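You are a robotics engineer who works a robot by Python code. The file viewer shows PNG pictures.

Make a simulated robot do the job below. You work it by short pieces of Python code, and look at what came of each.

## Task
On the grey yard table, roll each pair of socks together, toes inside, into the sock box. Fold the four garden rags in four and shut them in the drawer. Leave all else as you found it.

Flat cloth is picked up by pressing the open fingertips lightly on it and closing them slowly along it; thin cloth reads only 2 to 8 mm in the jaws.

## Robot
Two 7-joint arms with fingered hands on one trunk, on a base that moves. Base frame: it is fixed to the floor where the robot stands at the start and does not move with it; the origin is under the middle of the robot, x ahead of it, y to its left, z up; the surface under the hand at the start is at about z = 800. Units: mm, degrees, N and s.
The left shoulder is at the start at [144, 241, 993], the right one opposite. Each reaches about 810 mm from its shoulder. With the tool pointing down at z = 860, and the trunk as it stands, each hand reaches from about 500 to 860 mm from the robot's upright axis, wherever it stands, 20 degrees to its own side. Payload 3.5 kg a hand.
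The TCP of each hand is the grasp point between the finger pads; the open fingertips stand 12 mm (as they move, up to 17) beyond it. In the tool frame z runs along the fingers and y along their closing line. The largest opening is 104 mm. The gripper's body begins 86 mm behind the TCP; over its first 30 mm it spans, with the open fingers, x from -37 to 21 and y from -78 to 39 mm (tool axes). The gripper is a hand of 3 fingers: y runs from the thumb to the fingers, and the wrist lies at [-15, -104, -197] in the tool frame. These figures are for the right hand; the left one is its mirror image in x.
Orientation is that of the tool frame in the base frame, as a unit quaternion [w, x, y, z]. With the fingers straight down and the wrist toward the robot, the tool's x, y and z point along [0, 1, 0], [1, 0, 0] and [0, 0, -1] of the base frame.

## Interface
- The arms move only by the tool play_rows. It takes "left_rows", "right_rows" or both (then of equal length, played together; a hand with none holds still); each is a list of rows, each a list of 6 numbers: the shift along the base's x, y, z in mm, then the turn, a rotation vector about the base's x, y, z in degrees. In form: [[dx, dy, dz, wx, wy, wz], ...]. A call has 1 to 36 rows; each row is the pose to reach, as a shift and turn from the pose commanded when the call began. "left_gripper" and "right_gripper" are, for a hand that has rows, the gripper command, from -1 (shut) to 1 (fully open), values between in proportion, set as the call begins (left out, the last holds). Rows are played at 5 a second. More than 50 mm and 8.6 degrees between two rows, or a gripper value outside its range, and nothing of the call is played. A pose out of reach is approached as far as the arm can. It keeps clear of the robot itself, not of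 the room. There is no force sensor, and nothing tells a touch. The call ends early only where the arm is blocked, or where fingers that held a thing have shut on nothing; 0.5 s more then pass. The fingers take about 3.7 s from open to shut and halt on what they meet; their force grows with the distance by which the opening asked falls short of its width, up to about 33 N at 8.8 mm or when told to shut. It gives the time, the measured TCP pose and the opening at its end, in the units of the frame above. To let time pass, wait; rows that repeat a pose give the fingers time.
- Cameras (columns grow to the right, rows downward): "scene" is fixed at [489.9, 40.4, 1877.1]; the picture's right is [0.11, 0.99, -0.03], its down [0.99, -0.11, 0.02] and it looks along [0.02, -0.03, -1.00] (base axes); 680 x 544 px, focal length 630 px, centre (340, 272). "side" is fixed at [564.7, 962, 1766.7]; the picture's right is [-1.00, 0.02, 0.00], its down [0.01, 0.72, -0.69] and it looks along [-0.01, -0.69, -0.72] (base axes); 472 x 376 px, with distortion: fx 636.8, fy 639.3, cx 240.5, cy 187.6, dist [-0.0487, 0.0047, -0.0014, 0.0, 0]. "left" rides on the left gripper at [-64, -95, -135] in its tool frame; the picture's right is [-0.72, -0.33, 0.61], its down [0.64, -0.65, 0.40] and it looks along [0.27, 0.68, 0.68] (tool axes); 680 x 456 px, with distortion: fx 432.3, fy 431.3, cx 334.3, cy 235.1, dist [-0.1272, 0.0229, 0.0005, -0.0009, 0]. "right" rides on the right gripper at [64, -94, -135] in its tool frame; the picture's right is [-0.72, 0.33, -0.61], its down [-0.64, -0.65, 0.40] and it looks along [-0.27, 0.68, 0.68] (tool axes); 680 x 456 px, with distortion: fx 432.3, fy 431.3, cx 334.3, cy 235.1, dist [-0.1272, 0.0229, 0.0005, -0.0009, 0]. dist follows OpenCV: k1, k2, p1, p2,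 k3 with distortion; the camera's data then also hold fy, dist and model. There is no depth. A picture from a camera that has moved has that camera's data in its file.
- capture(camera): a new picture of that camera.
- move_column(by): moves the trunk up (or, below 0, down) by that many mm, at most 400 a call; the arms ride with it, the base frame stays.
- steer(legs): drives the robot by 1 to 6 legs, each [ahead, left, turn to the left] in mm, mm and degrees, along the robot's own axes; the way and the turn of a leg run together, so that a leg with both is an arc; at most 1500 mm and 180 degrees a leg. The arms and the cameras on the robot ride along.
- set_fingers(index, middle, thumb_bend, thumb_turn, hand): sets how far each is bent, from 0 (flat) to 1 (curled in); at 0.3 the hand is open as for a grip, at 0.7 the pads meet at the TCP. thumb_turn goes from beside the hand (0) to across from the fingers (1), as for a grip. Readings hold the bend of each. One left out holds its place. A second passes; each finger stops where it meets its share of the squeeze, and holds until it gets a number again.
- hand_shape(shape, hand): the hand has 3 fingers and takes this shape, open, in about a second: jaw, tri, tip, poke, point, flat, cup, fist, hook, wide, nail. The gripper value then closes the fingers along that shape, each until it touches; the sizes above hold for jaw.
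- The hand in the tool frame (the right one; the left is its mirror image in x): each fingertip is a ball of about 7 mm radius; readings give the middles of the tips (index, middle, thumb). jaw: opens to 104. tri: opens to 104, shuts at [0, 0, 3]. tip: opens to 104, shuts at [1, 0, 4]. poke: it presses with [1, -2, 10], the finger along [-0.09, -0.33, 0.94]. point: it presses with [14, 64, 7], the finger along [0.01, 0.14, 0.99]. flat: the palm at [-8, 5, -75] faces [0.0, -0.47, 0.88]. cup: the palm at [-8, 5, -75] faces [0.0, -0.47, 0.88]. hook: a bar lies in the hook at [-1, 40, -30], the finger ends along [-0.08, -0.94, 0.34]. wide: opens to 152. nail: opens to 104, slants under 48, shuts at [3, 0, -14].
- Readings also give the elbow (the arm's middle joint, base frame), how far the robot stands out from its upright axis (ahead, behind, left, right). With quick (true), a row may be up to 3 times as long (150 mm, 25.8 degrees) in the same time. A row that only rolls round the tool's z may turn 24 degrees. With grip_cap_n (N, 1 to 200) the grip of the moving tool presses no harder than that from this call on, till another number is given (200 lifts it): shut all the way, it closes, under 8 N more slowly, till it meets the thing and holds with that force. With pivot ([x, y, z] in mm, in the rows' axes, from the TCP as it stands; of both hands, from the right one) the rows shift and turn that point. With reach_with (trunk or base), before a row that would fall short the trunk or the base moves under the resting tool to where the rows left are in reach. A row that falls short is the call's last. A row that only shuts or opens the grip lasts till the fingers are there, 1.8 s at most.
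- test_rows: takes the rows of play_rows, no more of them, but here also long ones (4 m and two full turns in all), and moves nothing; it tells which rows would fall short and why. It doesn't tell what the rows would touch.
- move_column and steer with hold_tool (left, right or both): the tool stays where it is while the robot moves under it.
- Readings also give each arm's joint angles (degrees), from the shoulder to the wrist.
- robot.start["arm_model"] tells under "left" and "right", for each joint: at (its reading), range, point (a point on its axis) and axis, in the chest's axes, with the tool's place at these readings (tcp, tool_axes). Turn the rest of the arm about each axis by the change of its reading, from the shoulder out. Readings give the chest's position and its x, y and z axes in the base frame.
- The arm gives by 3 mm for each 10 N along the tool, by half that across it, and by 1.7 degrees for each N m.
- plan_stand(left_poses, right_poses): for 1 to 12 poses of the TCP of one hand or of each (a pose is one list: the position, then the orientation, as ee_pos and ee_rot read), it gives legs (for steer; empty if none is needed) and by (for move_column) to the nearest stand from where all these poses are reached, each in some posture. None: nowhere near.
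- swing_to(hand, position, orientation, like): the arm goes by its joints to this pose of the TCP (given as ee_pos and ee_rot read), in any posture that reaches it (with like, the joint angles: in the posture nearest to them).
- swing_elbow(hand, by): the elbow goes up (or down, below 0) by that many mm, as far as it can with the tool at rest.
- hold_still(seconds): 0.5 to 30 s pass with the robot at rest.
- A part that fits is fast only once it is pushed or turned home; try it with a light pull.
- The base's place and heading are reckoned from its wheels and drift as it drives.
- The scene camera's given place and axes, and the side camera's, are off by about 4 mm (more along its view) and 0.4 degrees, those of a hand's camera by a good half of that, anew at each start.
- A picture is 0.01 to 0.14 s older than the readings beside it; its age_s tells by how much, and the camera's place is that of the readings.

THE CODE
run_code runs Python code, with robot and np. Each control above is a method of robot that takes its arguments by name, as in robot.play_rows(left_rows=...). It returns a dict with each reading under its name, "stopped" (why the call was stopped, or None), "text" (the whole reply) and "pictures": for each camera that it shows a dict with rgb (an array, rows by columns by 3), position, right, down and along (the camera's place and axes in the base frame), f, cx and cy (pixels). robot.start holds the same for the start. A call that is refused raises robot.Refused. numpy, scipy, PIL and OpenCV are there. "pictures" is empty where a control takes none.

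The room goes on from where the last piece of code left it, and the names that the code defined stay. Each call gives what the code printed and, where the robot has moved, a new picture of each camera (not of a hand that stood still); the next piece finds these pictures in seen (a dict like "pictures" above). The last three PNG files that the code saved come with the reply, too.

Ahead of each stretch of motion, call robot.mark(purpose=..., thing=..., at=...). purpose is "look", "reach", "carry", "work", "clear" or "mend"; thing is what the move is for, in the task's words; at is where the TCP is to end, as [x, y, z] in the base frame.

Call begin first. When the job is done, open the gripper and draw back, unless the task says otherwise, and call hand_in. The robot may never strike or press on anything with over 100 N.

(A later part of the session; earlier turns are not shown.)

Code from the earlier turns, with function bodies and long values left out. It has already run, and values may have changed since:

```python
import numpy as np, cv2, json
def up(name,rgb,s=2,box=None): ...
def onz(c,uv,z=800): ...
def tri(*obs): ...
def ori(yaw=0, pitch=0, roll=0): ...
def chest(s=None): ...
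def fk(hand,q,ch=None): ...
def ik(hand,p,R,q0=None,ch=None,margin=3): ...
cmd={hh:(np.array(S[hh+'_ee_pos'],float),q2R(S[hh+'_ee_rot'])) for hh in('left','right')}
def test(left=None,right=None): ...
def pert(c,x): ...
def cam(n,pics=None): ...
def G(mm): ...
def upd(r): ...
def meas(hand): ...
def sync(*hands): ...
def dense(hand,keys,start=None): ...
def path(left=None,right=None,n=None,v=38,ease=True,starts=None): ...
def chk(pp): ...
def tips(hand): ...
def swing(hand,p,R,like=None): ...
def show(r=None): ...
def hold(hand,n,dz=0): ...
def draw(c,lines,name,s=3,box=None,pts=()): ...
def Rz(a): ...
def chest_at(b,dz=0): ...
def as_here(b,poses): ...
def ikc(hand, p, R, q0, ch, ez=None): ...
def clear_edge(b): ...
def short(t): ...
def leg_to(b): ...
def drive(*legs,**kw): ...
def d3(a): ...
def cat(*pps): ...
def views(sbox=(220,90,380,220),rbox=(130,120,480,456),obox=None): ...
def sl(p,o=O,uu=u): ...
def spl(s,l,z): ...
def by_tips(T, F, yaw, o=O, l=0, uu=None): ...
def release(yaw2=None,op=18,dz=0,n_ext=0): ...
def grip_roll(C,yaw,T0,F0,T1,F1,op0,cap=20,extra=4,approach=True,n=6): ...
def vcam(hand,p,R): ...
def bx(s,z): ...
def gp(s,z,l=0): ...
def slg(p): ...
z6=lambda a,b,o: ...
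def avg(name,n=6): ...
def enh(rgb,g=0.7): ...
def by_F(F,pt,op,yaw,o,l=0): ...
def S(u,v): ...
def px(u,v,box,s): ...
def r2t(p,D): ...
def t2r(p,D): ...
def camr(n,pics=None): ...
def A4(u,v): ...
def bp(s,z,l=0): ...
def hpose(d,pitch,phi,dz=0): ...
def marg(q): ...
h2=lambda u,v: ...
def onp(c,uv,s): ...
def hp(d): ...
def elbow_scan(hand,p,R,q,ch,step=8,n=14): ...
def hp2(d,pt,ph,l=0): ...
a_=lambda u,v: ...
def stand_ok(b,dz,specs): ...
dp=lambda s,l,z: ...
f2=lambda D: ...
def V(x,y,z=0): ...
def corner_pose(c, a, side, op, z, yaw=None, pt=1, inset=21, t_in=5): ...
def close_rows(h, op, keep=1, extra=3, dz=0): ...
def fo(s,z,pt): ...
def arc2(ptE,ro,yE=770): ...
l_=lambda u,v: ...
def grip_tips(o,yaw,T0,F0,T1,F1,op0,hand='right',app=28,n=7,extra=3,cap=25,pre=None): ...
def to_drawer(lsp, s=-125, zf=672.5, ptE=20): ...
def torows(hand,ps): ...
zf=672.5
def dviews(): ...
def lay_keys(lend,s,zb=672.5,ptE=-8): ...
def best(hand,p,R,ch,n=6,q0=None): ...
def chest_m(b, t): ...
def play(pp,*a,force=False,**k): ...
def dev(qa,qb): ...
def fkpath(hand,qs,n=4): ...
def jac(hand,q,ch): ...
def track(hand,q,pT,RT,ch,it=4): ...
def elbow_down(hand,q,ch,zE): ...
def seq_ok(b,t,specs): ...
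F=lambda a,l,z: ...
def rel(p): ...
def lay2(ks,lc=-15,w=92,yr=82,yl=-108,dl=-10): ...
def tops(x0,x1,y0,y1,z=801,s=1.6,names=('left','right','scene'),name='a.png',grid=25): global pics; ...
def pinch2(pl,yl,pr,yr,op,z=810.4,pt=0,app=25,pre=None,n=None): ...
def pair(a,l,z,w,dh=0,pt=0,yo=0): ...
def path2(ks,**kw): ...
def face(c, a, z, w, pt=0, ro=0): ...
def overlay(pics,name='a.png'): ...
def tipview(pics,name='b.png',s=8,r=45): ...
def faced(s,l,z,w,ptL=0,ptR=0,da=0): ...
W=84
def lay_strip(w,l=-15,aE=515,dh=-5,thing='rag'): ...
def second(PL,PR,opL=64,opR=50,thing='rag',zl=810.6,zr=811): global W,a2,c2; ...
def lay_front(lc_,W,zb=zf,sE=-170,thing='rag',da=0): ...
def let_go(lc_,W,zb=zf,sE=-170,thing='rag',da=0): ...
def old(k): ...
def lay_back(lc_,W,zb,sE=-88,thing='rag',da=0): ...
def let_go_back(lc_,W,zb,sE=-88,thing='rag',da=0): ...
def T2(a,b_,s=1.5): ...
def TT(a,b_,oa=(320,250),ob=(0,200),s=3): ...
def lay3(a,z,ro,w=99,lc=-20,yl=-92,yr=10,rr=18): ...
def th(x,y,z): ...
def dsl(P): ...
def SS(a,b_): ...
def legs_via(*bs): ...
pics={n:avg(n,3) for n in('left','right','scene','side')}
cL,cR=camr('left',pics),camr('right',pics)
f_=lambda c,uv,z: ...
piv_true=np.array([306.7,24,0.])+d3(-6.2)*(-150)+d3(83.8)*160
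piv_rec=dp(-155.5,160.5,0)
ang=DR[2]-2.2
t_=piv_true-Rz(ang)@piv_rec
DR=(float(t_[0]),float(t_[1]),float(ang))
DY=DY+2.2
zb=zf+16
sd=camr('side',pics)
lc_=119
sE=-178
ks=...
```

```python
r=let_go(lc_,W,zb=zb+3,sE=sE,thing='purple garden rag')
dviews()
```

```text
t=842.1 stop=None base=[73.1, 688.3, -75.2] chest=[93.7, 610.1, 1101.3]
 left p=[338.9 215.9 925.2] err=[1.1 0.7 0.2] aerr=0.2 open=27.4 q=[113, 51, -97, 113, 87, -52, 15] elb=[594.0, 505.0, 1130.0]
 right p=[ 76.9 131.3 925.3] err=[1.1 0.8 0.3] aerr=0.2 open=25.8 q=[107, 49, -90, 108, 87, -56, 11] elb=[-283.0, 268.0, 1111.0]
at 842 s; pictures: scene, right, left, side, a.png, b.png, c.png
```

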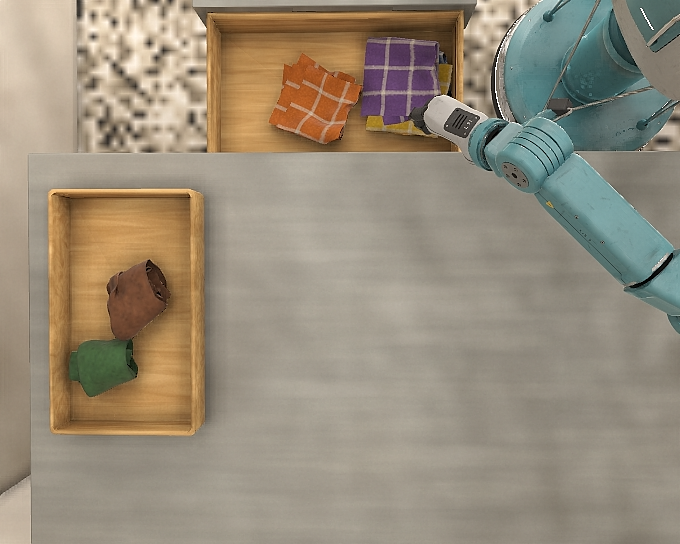

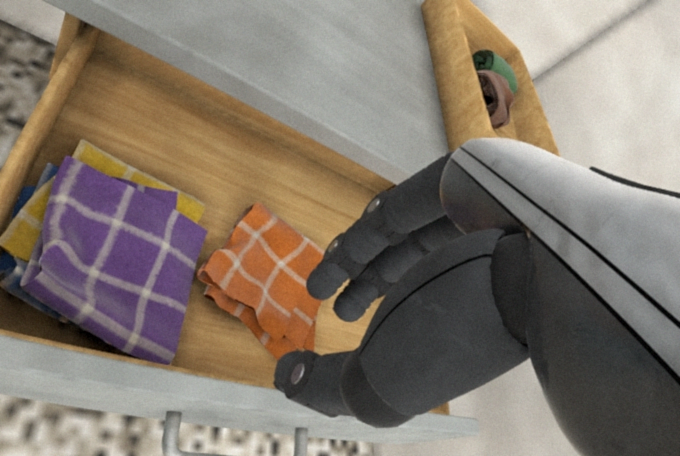

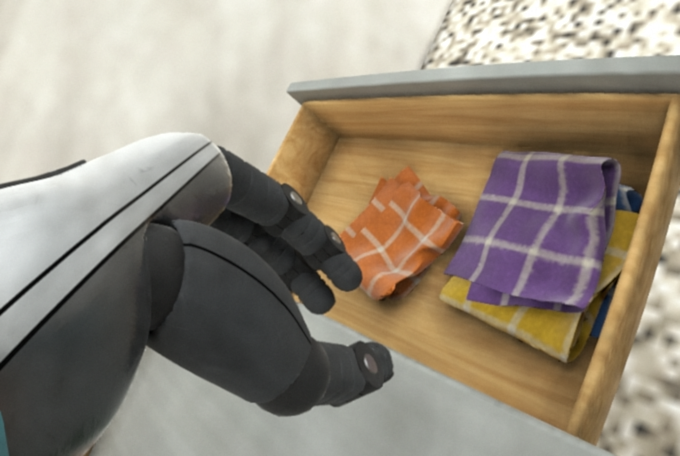

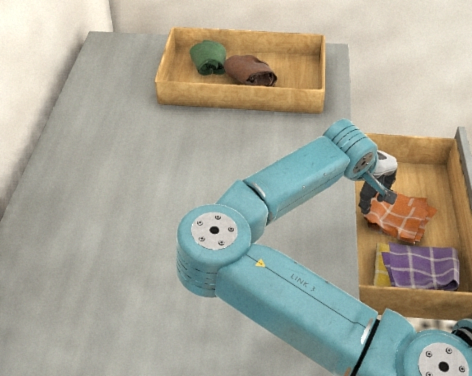

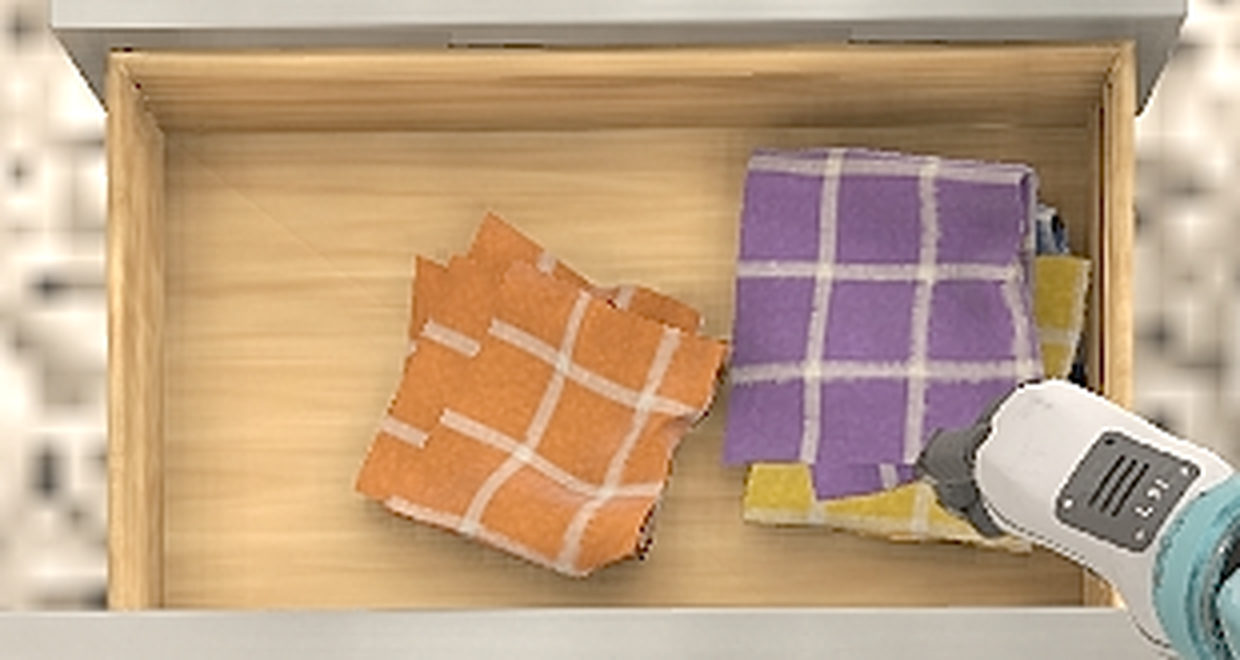

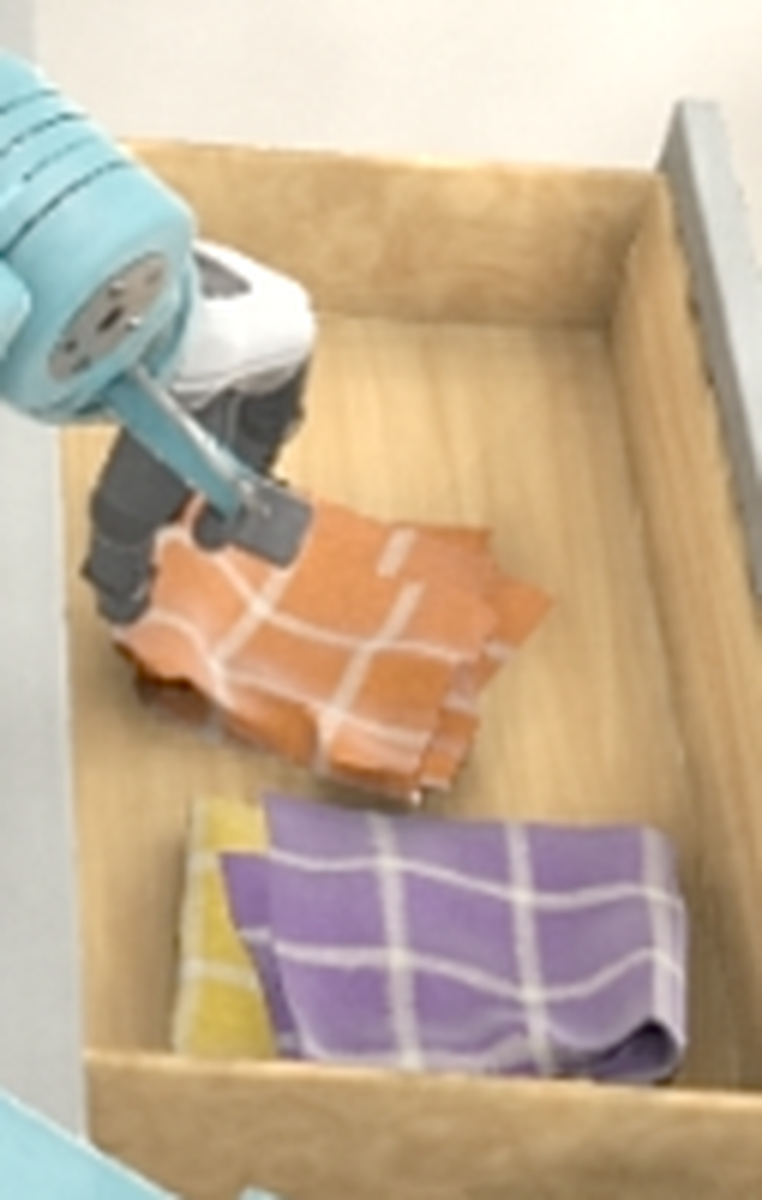

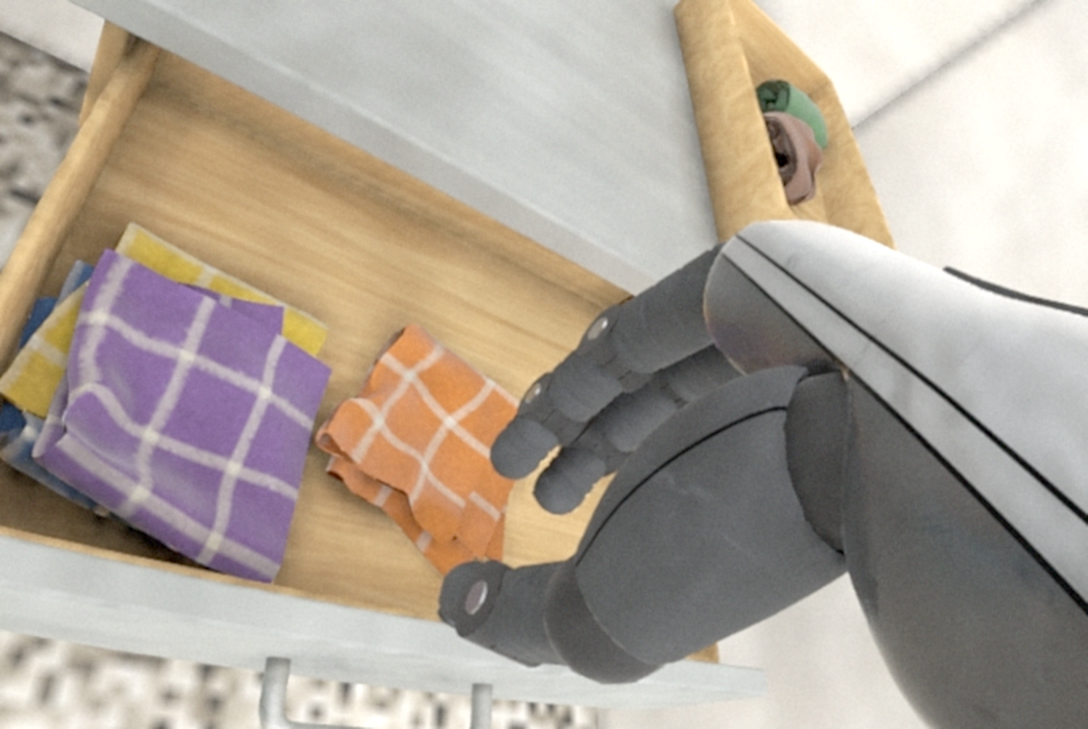

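```python
pics={n:avg(n,8) for n in('left','right')}
cL,cR=camr('left',pics),camr('right',pics)
up('a.png',enh(pics['left']['rgb']),3.6,(330,130,660,380));up('b.png',enh(pics['right']['rgb']),3.4,(0,125,340,385))
```

```text
at 842 s; pictures: a.png, b.png
```

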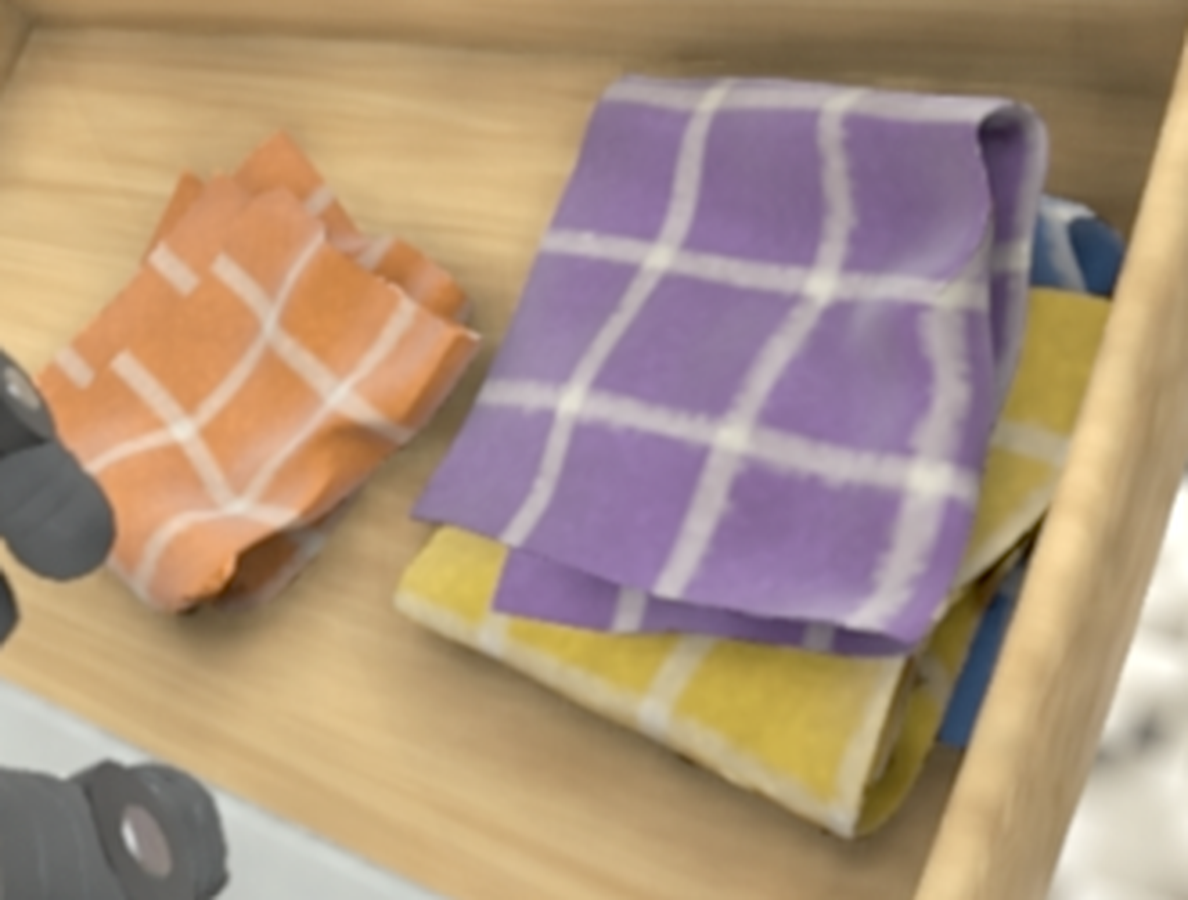

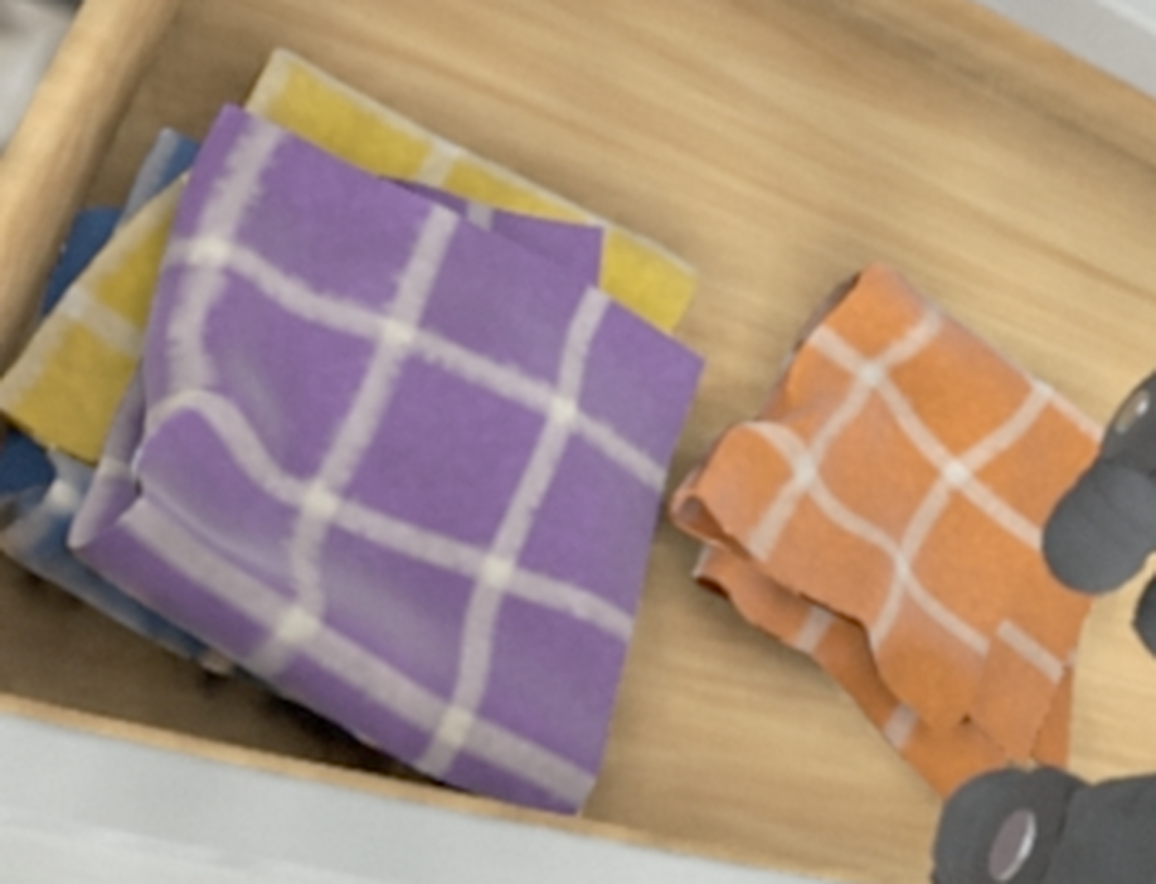

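```python
def HH(a,b_):
    P,e=tri((cL,((a[0]+.5)/3.6-.5+330,(a[1]+.5)/3.6-.5+130)),(cR,((b_[0]+.5)/3.4-.5,(b_[1]+.5)/3.4-.5+125)));return dsl(P).tolist(),e[0]
for nm,a,b_ in[('p A',(412,515),(705,360)),('p B',(493,610),(601,228)),('p near open',(915,648),(228,103)),('p x',(570,402),(563,410)),('p x',(733,438),(399,332)),('p x',(925,477),(211,252)),('p x',(658,258),(497,572)),('p x',(822,287),(319,504)),('p ridge',(945,295),(195,400)),('p fold',(835,103),(297,628)),('p fold',(712,95),(455,725)),('p foldnear',(985,118),(130,515)),('p foldfar',(615,88),(592,785)),('p B stripe',(627,630),(480,207)),
 ('y far',(395,600),(697,272)),('y near',(850,835),(280,50)),
 ('o x1',(270,330),(903,565)),('o x2',(338,397),(805,470)),('o x3',(182,430),(957,473)),('o x4',(235,510),(872,373)),('o A',(275,188),(945,730)),('o 2nd',(228,175),(1020,765)),('o nf',(478,337),(675,510)),('o st',(220,262),(985,645)),('o st2',(192,287),(1003,628)),('o st2e',(155,250),(1060,672))]:
    print(nm,HH(a,b_))
g=lambda uv,z:dsl(onz(cL,((uv[0]+.5)/3.6-.5+330,(uv[1]+.5)/3.6-.5+130),zf+z)).tolist()
print('o B',g((185,172),4),'o D',g((282,132),2))
```

```text
p A ([-83.0, 42.5, -2.7], 0.1)
p B ([-61.9, 87.1, 13.7], 0.5)
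p near open ([-81.2, 192.2, 30.7], 0.2)
p x ([-123.2, 83.8, 11.6], 0.6)
p x ([-121.3, 132.6, 19.3], 0.3)
p x ([-121.0, 181.2, 25.7], 0.8)
p x ([-172.1, 88.8, 4.9], 0.5)
p x ([-169.7, 136.8, 9.2], 0.5)
p ridge ([-163.1, 172.8, 31.2], 0.2)
p fold ([-209.7, 134.4, 33.9], 1.3)
p fold ([-218.2, 92.3, 17.0], 0.4)
p foldnear ([-200.6, 175.3, 49.2], 0.8)
p foldfar ([-223.3, 54.8, 6.8], 1.6)
p B stripe ([-68.7, 121.6, 10.4], 0.4)
y far ([-57.0, 52.6, 3.6], 0.3)
y near ([-41.1, 187.2, 6.3], 0.5)
o x1 ([-128.9, -36.2, -5.0], 0.1)
o x2 ([-110.8, 4.9, 1.5], 0.2)
o x3 ([-88.2, -54.0, -6.7], 0.1)
o x4 ([-67.1, -13.9, 1.0], 0.3)
o A ([-179.5, -57.7, -4.1], 0.9)
o 2nd ([-184.0, -87.5, -9.0], 1.0)
o nf ([-138.5, 44.0, 3.9], 0.3)
o st ([-148.6, -68.2, -3.8], 0.5)
o st2 ([-138.8, -77.8, -7.5], 0.2)
o st2e ([-149.2, -100.7, -6.1], 0.0)
o B [-176.9, -93.8, 4.0] o D [-198.1, -61.3, 2.0]
at 842 s; pictures: none, as the robot has not moved
```

```python
ps={n:avg(n,8) for n in('scene','side')}
sc=camr('scene',ps);sd=camr('side',ps)
s4=lambda uv,z:dsl(onz(sc,((uv[0]+.5)/4-.5+180,(uv[1]+.5)/4-.5),zf+z)).tolist()
print('A',s4((722,465),12),'B',s4((817,498),24),'top edge',s4((808,463),22),s4((912,462),30),'B stripe',s4((892,488),24),'fold',s4((835,150),25),s4((930,160),40),'yellow fold',s4((745,520),14),s4((925,535),18))
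for a,b_ in[((722,465),(265,795)),((817,498),(222,853)),((812,373),(387,862)),((920,373),(400,960)),((827,270),(520,900)),((927,270),(532,997)),((745,520),(197,797))]:
    P,e=tri((sc,((a[0]+.5)/4-.5+180,(a[1]+.5)/4-.5)),(sd,((b_[0]+.5)/6-.5+345,(b_[1]+.5)/6-.5+110)));print(dsl(P),e)
def tip_pose(hand,idx,P,R,op):
    # pose that puts fingertip idx (0 index,1 middle,2 thumb) at P for the opening op
    m=1 if hand=='right' else -1
    t=[np.array([6*m,(op+15)/2,4]),np.array([-11*m,(op+15)/2,4]),np.array([0,-(op+15)/2,2.5])][idx]
    return (np.array(P)-R@t,R)
RLd=ori(DY,15);RRp=ori(DY+50,-10)
Lk=lambda s,l,z:tip_pose('left',2,dp(s,l,zf+z),RLd,40)
Rk=lambda z:tip_pose('right',2,dp(-208,128,zf+z),RRp,26)
pp=path(left=[Lk(-66,103,150),Lk(-69,99,70),Lk(-69,99,26),Lk(-80,62,22)],right=[Rk(190),Rk(80),Rk(32),Rk(28)]);print(chk(pp))
print(test(left=[Lk(-69,99,26)],right=[Rk(30)]))
```

```text
A [-86.0, 44.7, 12.0] B [-67.8, 88.8, 24.0] top edge [-84.4, 84.7, 22.0] [-82.8, 132.3, 30.0] B stripe [-72.2, 123.5, 24.0] fold [-227.8, 96.9, 25.0] [-217.7, 139.5, 40.0] yellow fold [-59.8, 55.5, 14.0] [-51.6, 139.4, 18.0]
[-89.1  44.7   1.8] [0.8, 0.8]
[-68.5  88.9  20.9] [0.1, 0.1]
[-127.2   86.6   19.4] [0.4, 0.4]
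[-125.3  136.1   27.3] [1.0, 1.0]
[-176.    93.8   12.5] [0.4, 0.4]
[-174.1  140.1   17.3] [0.5, 0.5]
[-61.8  55.5  10.7] [1.3, 1.3]
True
every row is in reach
left fingertips at the last pose, as now bent (base frame): [[263.0, 106.0, 710.0], [280.0, 105.0, 710.0], [270.0, 145.0, 700.0]]
right fingertips at the last pose, as now bent (base frame): [[166.0, 164.0, 694.0], [155.0, 151.0, 694.0], [132.0, 186.0, 703.0]]
at 842 s; pictures: scene, side
```

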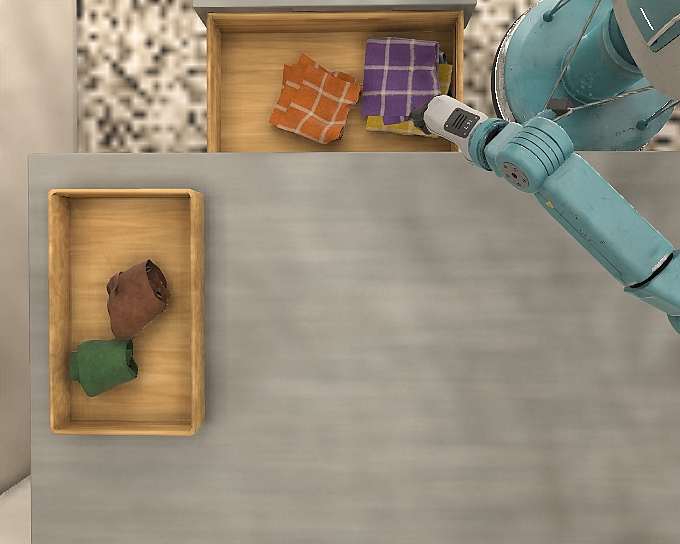

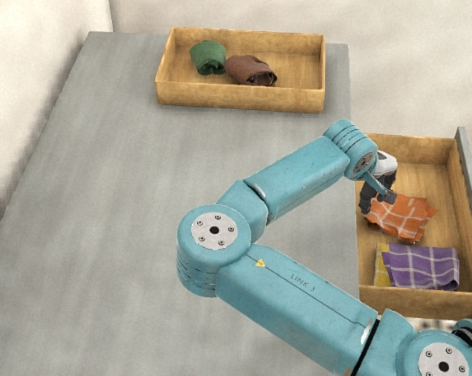

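```python
RRp=ori(DY+42,-5)
Rk=lambda z,s=-200,l=132:tip_pose('right',2,dp(s,l,zf+z),RRp,26)
pp=path(left=[Lk(-66,112,190),Lk(-69,101,100),Lk(-69,99,52)],right=[Rk(200,-215,125),Rk(110,-198),Rk(30)],v=24)
robot.mark(purpose='mend',thing='purple garden rag',at=[float(x) for x in Lk(-69,99,26)[0]])
r=play(pp,lg=40,rg=26,quiet=True)
for k in('left','right'): print(k,(meas(k)[0]-cmd[k][0]).round(1),[dsl(t).tolist() for t in tips(k)])
pics={n:avg(n,4) for n in('left','right')}
cL,cR=camr('left',pics),camr('right',pics)
up('a.png',enh(pics['left']['rgb']),3,(280,200,680,456))
```

```text
left [1.  0.6 0.2] [[-74.6, 46.4, 64.4], [-57.3, 46.4, 64.9], [-68.2, 99.4, 51.2]]
right [0.7 0.7 0.6] [[-167.5, 107.3, 25.0], [-181.0, 96.0, 26.0], [-199.9, 132.6, 30.5]]
at 846 s; pictures: scene, right, left, side, a.png
```

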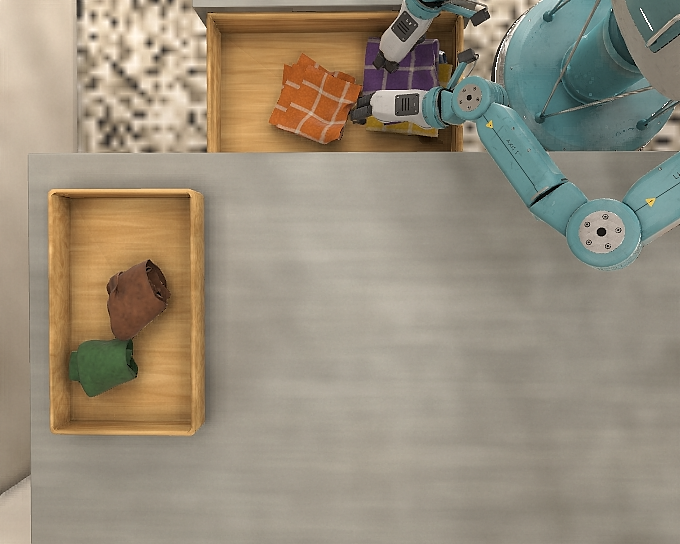

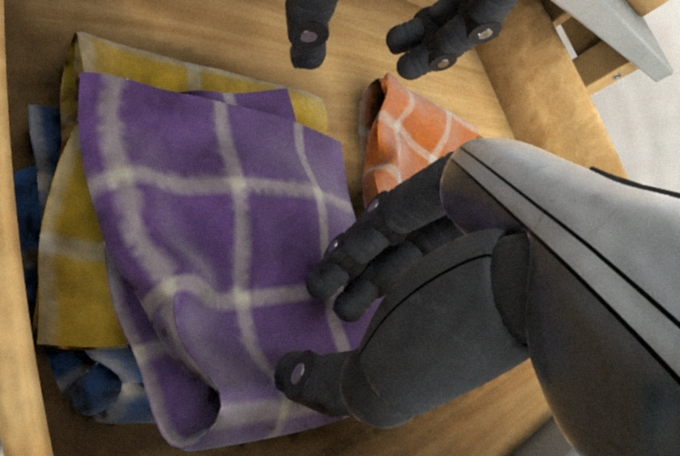

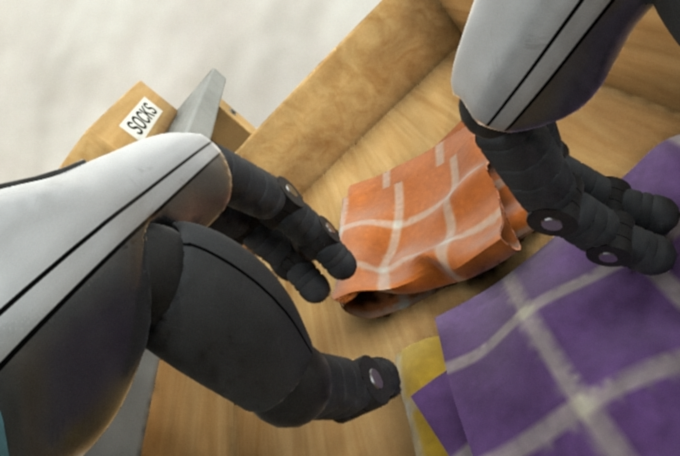

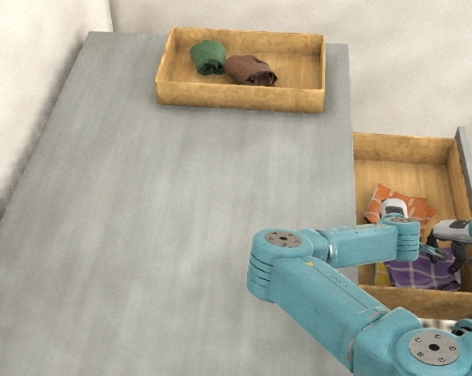

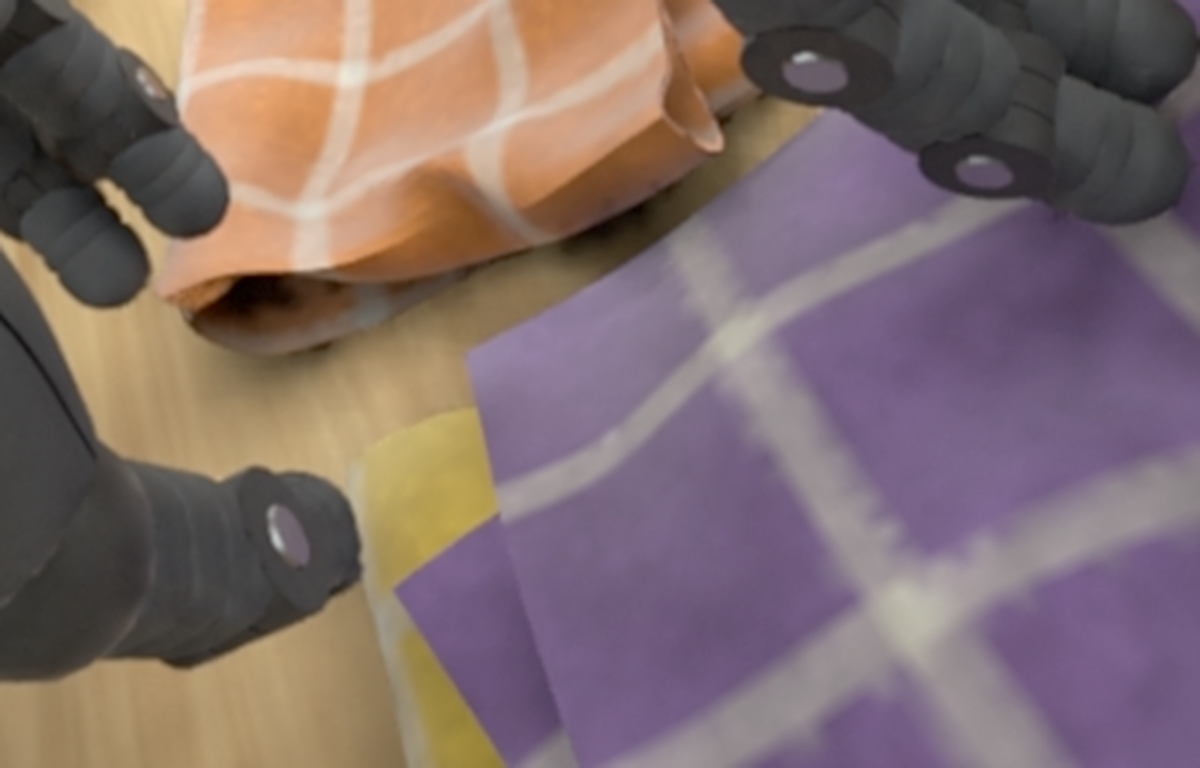

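```python
up('b.png',enh(pics['right']['rgb']),4,(160,20,400,200))
def H2(a,b_):
    P,e=tri((cL,((a[0]+.5)/3-.5+280,(a[1]+.5)/3-.5+200)),(cR,b_));return dsl(P).tolist(),e[0]
for nm,a,b_ in[('B',(395,591),(287,89)),('A',(467,353),(341,143)),('stripe end',(500,505),(298,124)),('x',(735,333),(318,191)),('x',(910,615),(238,186))]: print(nm,H2(a,b_))
for z in(10,15,20,25): print(z,dsl(onz(cL,(395/3+280,591/3+200),zf+z)),dsl(onz(cR,(287,89),zf+z)))
```

```text
B ([-59.4, 84.1, 13.2], 0.7)
A ([-80.9, 38.4, -4.3], 0.6)
stripe end ([-78.4, 78.9, 8.1], 0.4)
x ([-122.0, 83.2, 13.6], 0.3)
x ([-119.1, 128.9, 14.2], 0.6)
10 [-58.   82.8  10. ] [-56.6  80.5  10. ]
15 [-60.4  86.5  15. ] [-60.8  84.8  15. ]
20 [-62.7  90.2  20. ] [-65.   89.1  20. ]
25 [-65.1  94.   25. ] [-69.1  93.3  25. ]
at 846 s; pictures: b.png
```

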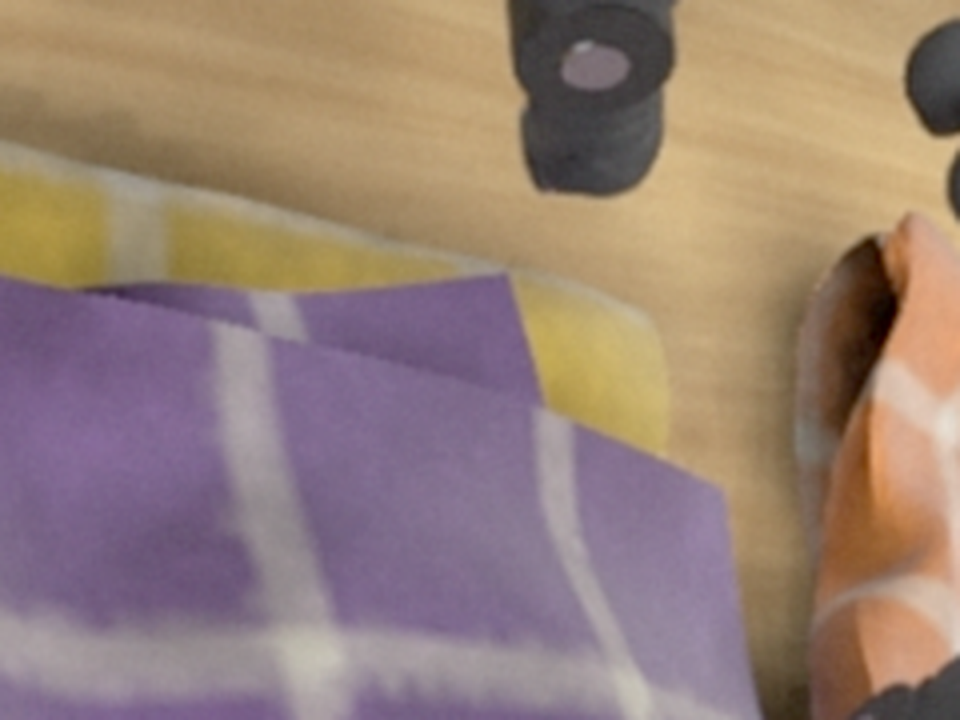

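```python
pp=path(left=[Lk(-68,96,30),Lk(-68,95,12)],right=[Rk(22),Rk(15)],n=5)
r=play(pp,quiet=True)
for k in('left','right'): print(k,(meas(k)[0]-cmd[k][0]).round(1),[dsl(t).tolist() for t in tips(k)])
```

```text
left [0.7 1.2 0.6] [[-74.0, 43.0, 24.8], [-56.7, 43.1, 25.3], [-67.6, 96.1, 11.6]]
right [0.7 0.7 0.9] [[-167.5, 107.3, 10.3], [-181.0, 96.0, 11.4], [-199.9, 132.6, 15.8]]
at 847 s; pictures: scene, right, left, side
```

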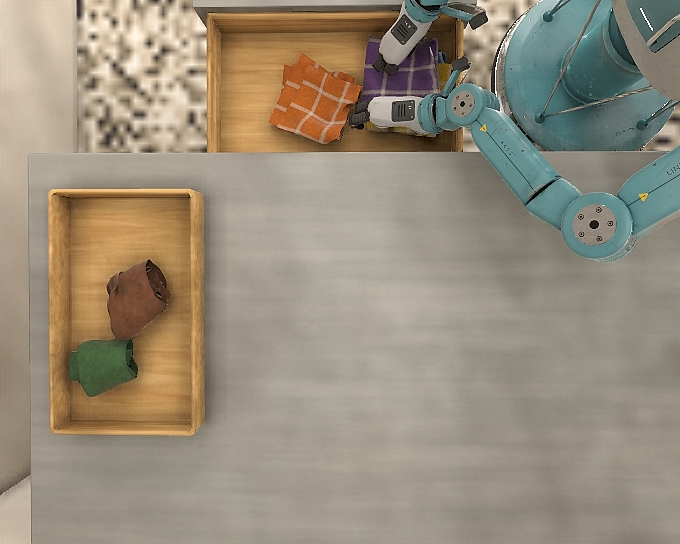

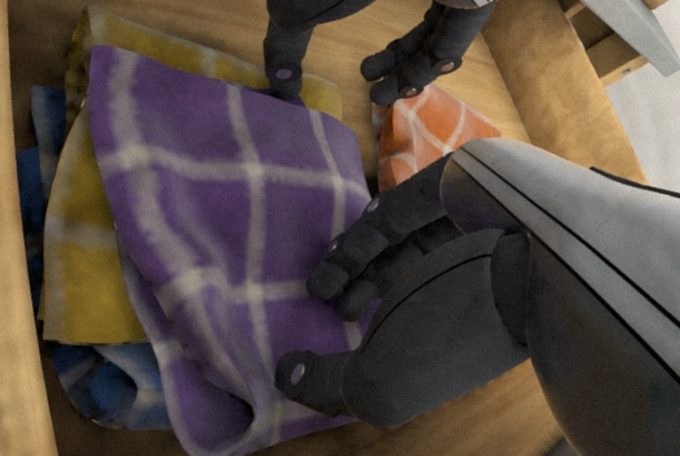

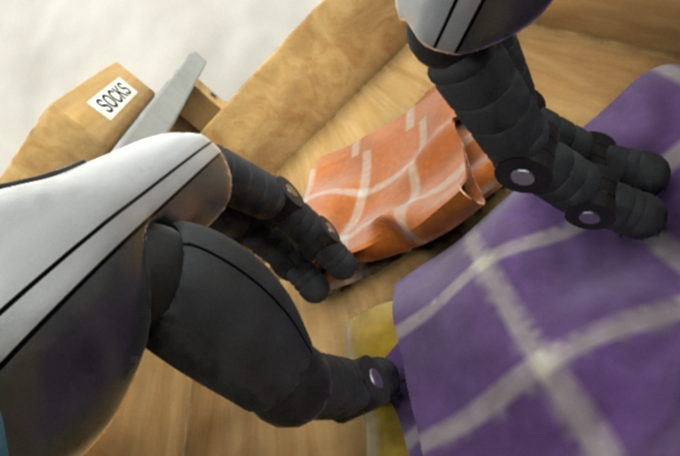

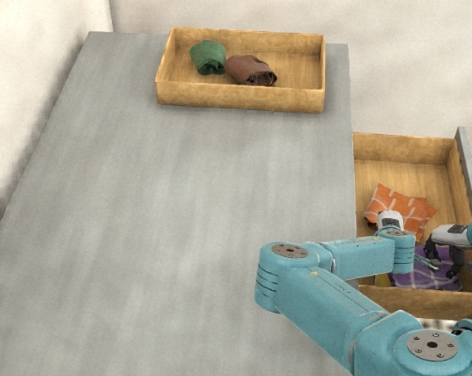

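```python
pp=path(left=[Lk(-68.3,94,9.5),Lk(-71,76,7.5)],right=[Rk(12),Rk(11.8)],n=5)
r=play(pp,quiet=True)
for k in('left','right'): print(k,(meas(k)[0]-cmd[k][0]).round(1),[dsl(t).tolist() for t in tips(k)])
pics={n:avg(n,4) for n in('left','right')}
up('a.png',enh(pics['left']['rgb']),3,(280,200,680,456));up('b.png',enh(pics['right']['rgb']),3,(40,0,420,220))
```

```text
left [1.  1.3 0.3] [[-76.7, 24.1, 20.0], [-59.4, 24.1, 20.5], [-70.2, 77.2, 6.8]]
right [1.  0.8 1.8] [[-167.2, 107.4, 8.1], [-180.7, 96.1, 9.1], [-199.6, 132.7, 13.4]]
at 850 s; pictures: scene, left, side, a.png, b.png
```

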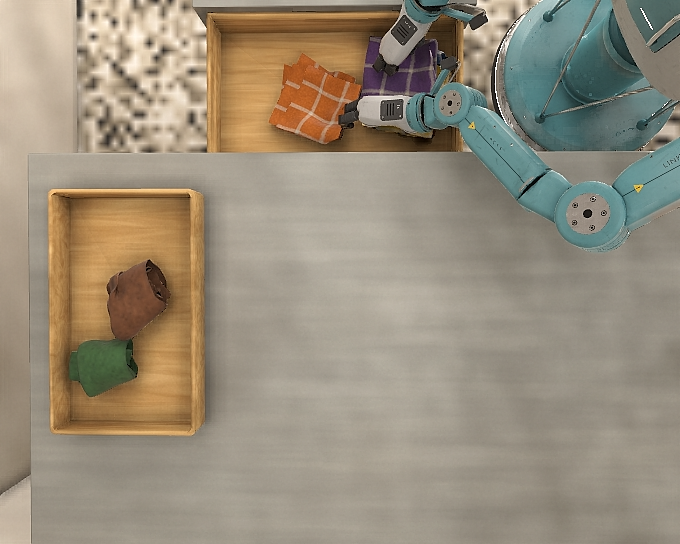

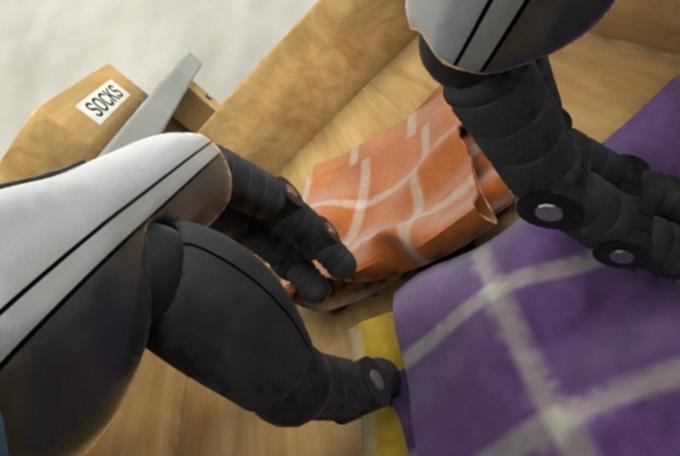

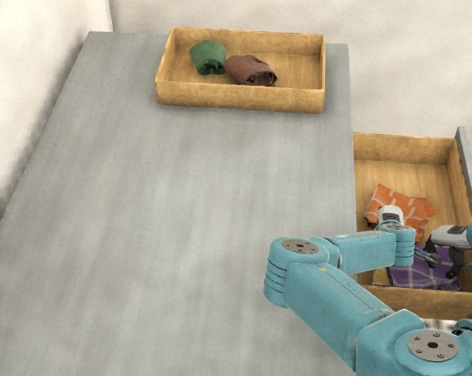

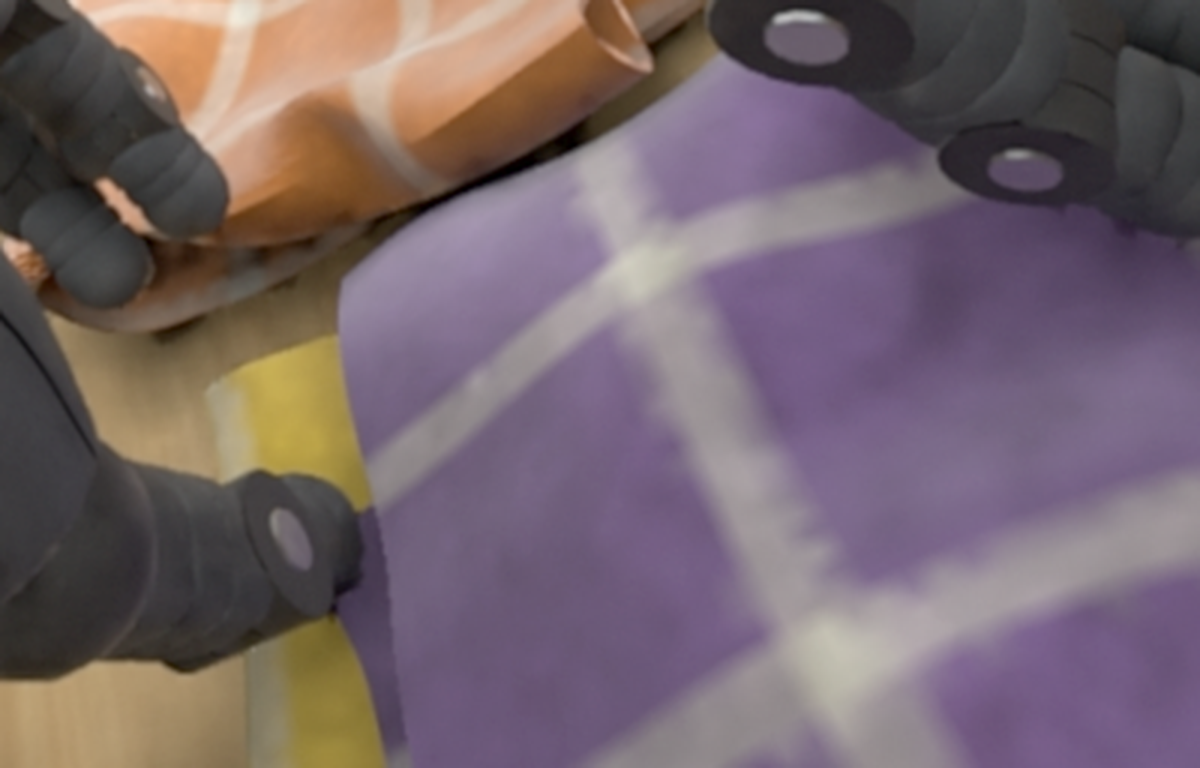

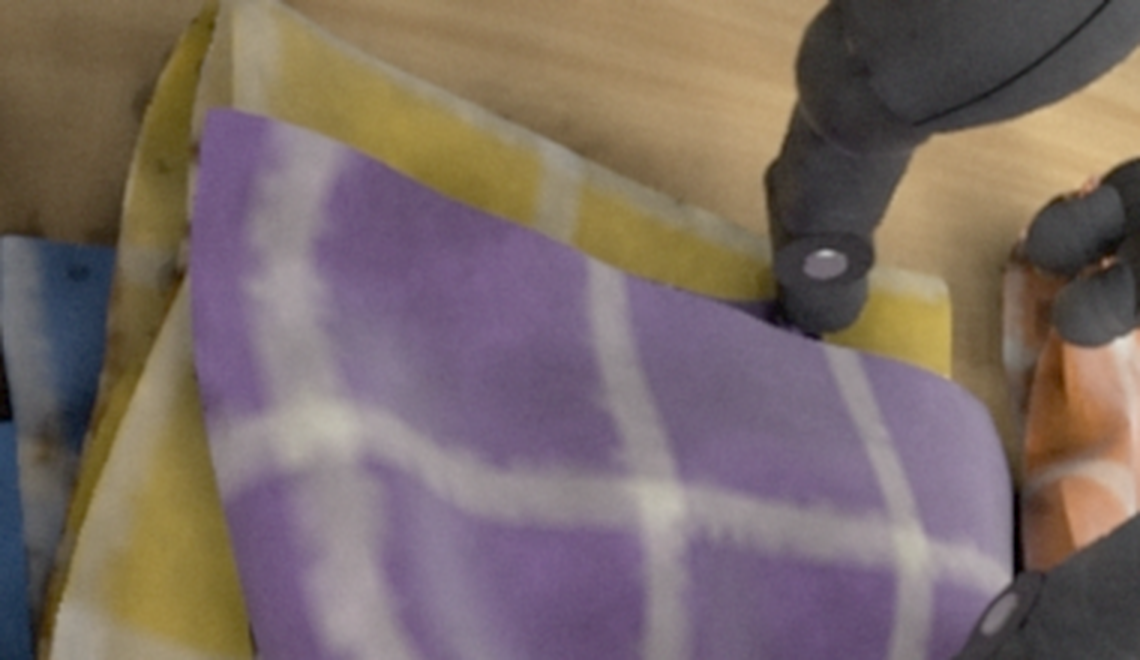

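```python
cL,cR=camr('left',pics),camr('right',pics)
R3=lambda x,y:((x+.5)/3-.5+40,(y+.5)/3-.5)
for nm,a,b_ in[('stripe end',(378,485),R3(840,347)),('x',(645,265),R3(907,548)),('x',(835,665),R3(660,505)),('yellow corner',(207,392),R3(947,280))]: print(nm,H2(a,b_))
for z in(0,3,6): print('B edge',z,dsl(onz(cL,(365/3+280,510/3+200),zf+z)),'B stripe',dsl(onz(cL,(400/3+280,765/3+200),zf+z)))
print('near corner',dsl(onz(cR,R3(207,108),zf+32)),'yellow stripe',dsl(onz(cR,R3(565,150),zf+8)))
```

```text
stripe end ([-81.5, 75.6, 6.0], 0.5)
x ([-123.2, 77.5, 9.8], 0.1)
x ([-117.6, 126.1, 12.8], 0.9)
yellow corner ([-58.4, 37.1, 1.8], 0.9)
B edge 0 [-76.   73.3   0. ] B stripe [-69.4 105.3   0. ]
B edge 3 [-77.4  75.8   3. ] B stripe [-71.  107.1   3. ]
B edge 6 [-78.8  78.4   6. ] B stripe [-72.6 108.9   6. ]
near corner [-76.7 185.5  32. ] yellow stripe [-50.2 122.8   8. ]
at 850 s; pictures: none, as the robot has not moved
```

```python
pp=path(left=[Lk(-75,59,6)],n=4)
r=play(pp,quiet=True)
print((meas('left')[0]-cmd['left'][0]).round(1))
pq={n:avg(n,2) for n in('left','right')}
up('c.png',enh(pq['right']['rgb']),3,(40,0,420,220))
pp=path(left=[Lk(-74,60,35),Lk(-72,95,100)],right=[Rk(40),Rk(100,-196,125)],v=22)
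r=play(pp,quiet=True)
pics={n:avg(n,4) for n in('left','right')}
up('a.png',enh(pics['left']['rgb']),3,(300,150,680,456));up('b.png',enh(pics['right']['rgb']),2.6,(0,60,420,456))
```

```text
[ 0.9  1.6 -0. ]
at 853 s; pictures: scene, right, left, side, c.png, a.png, b.png
```

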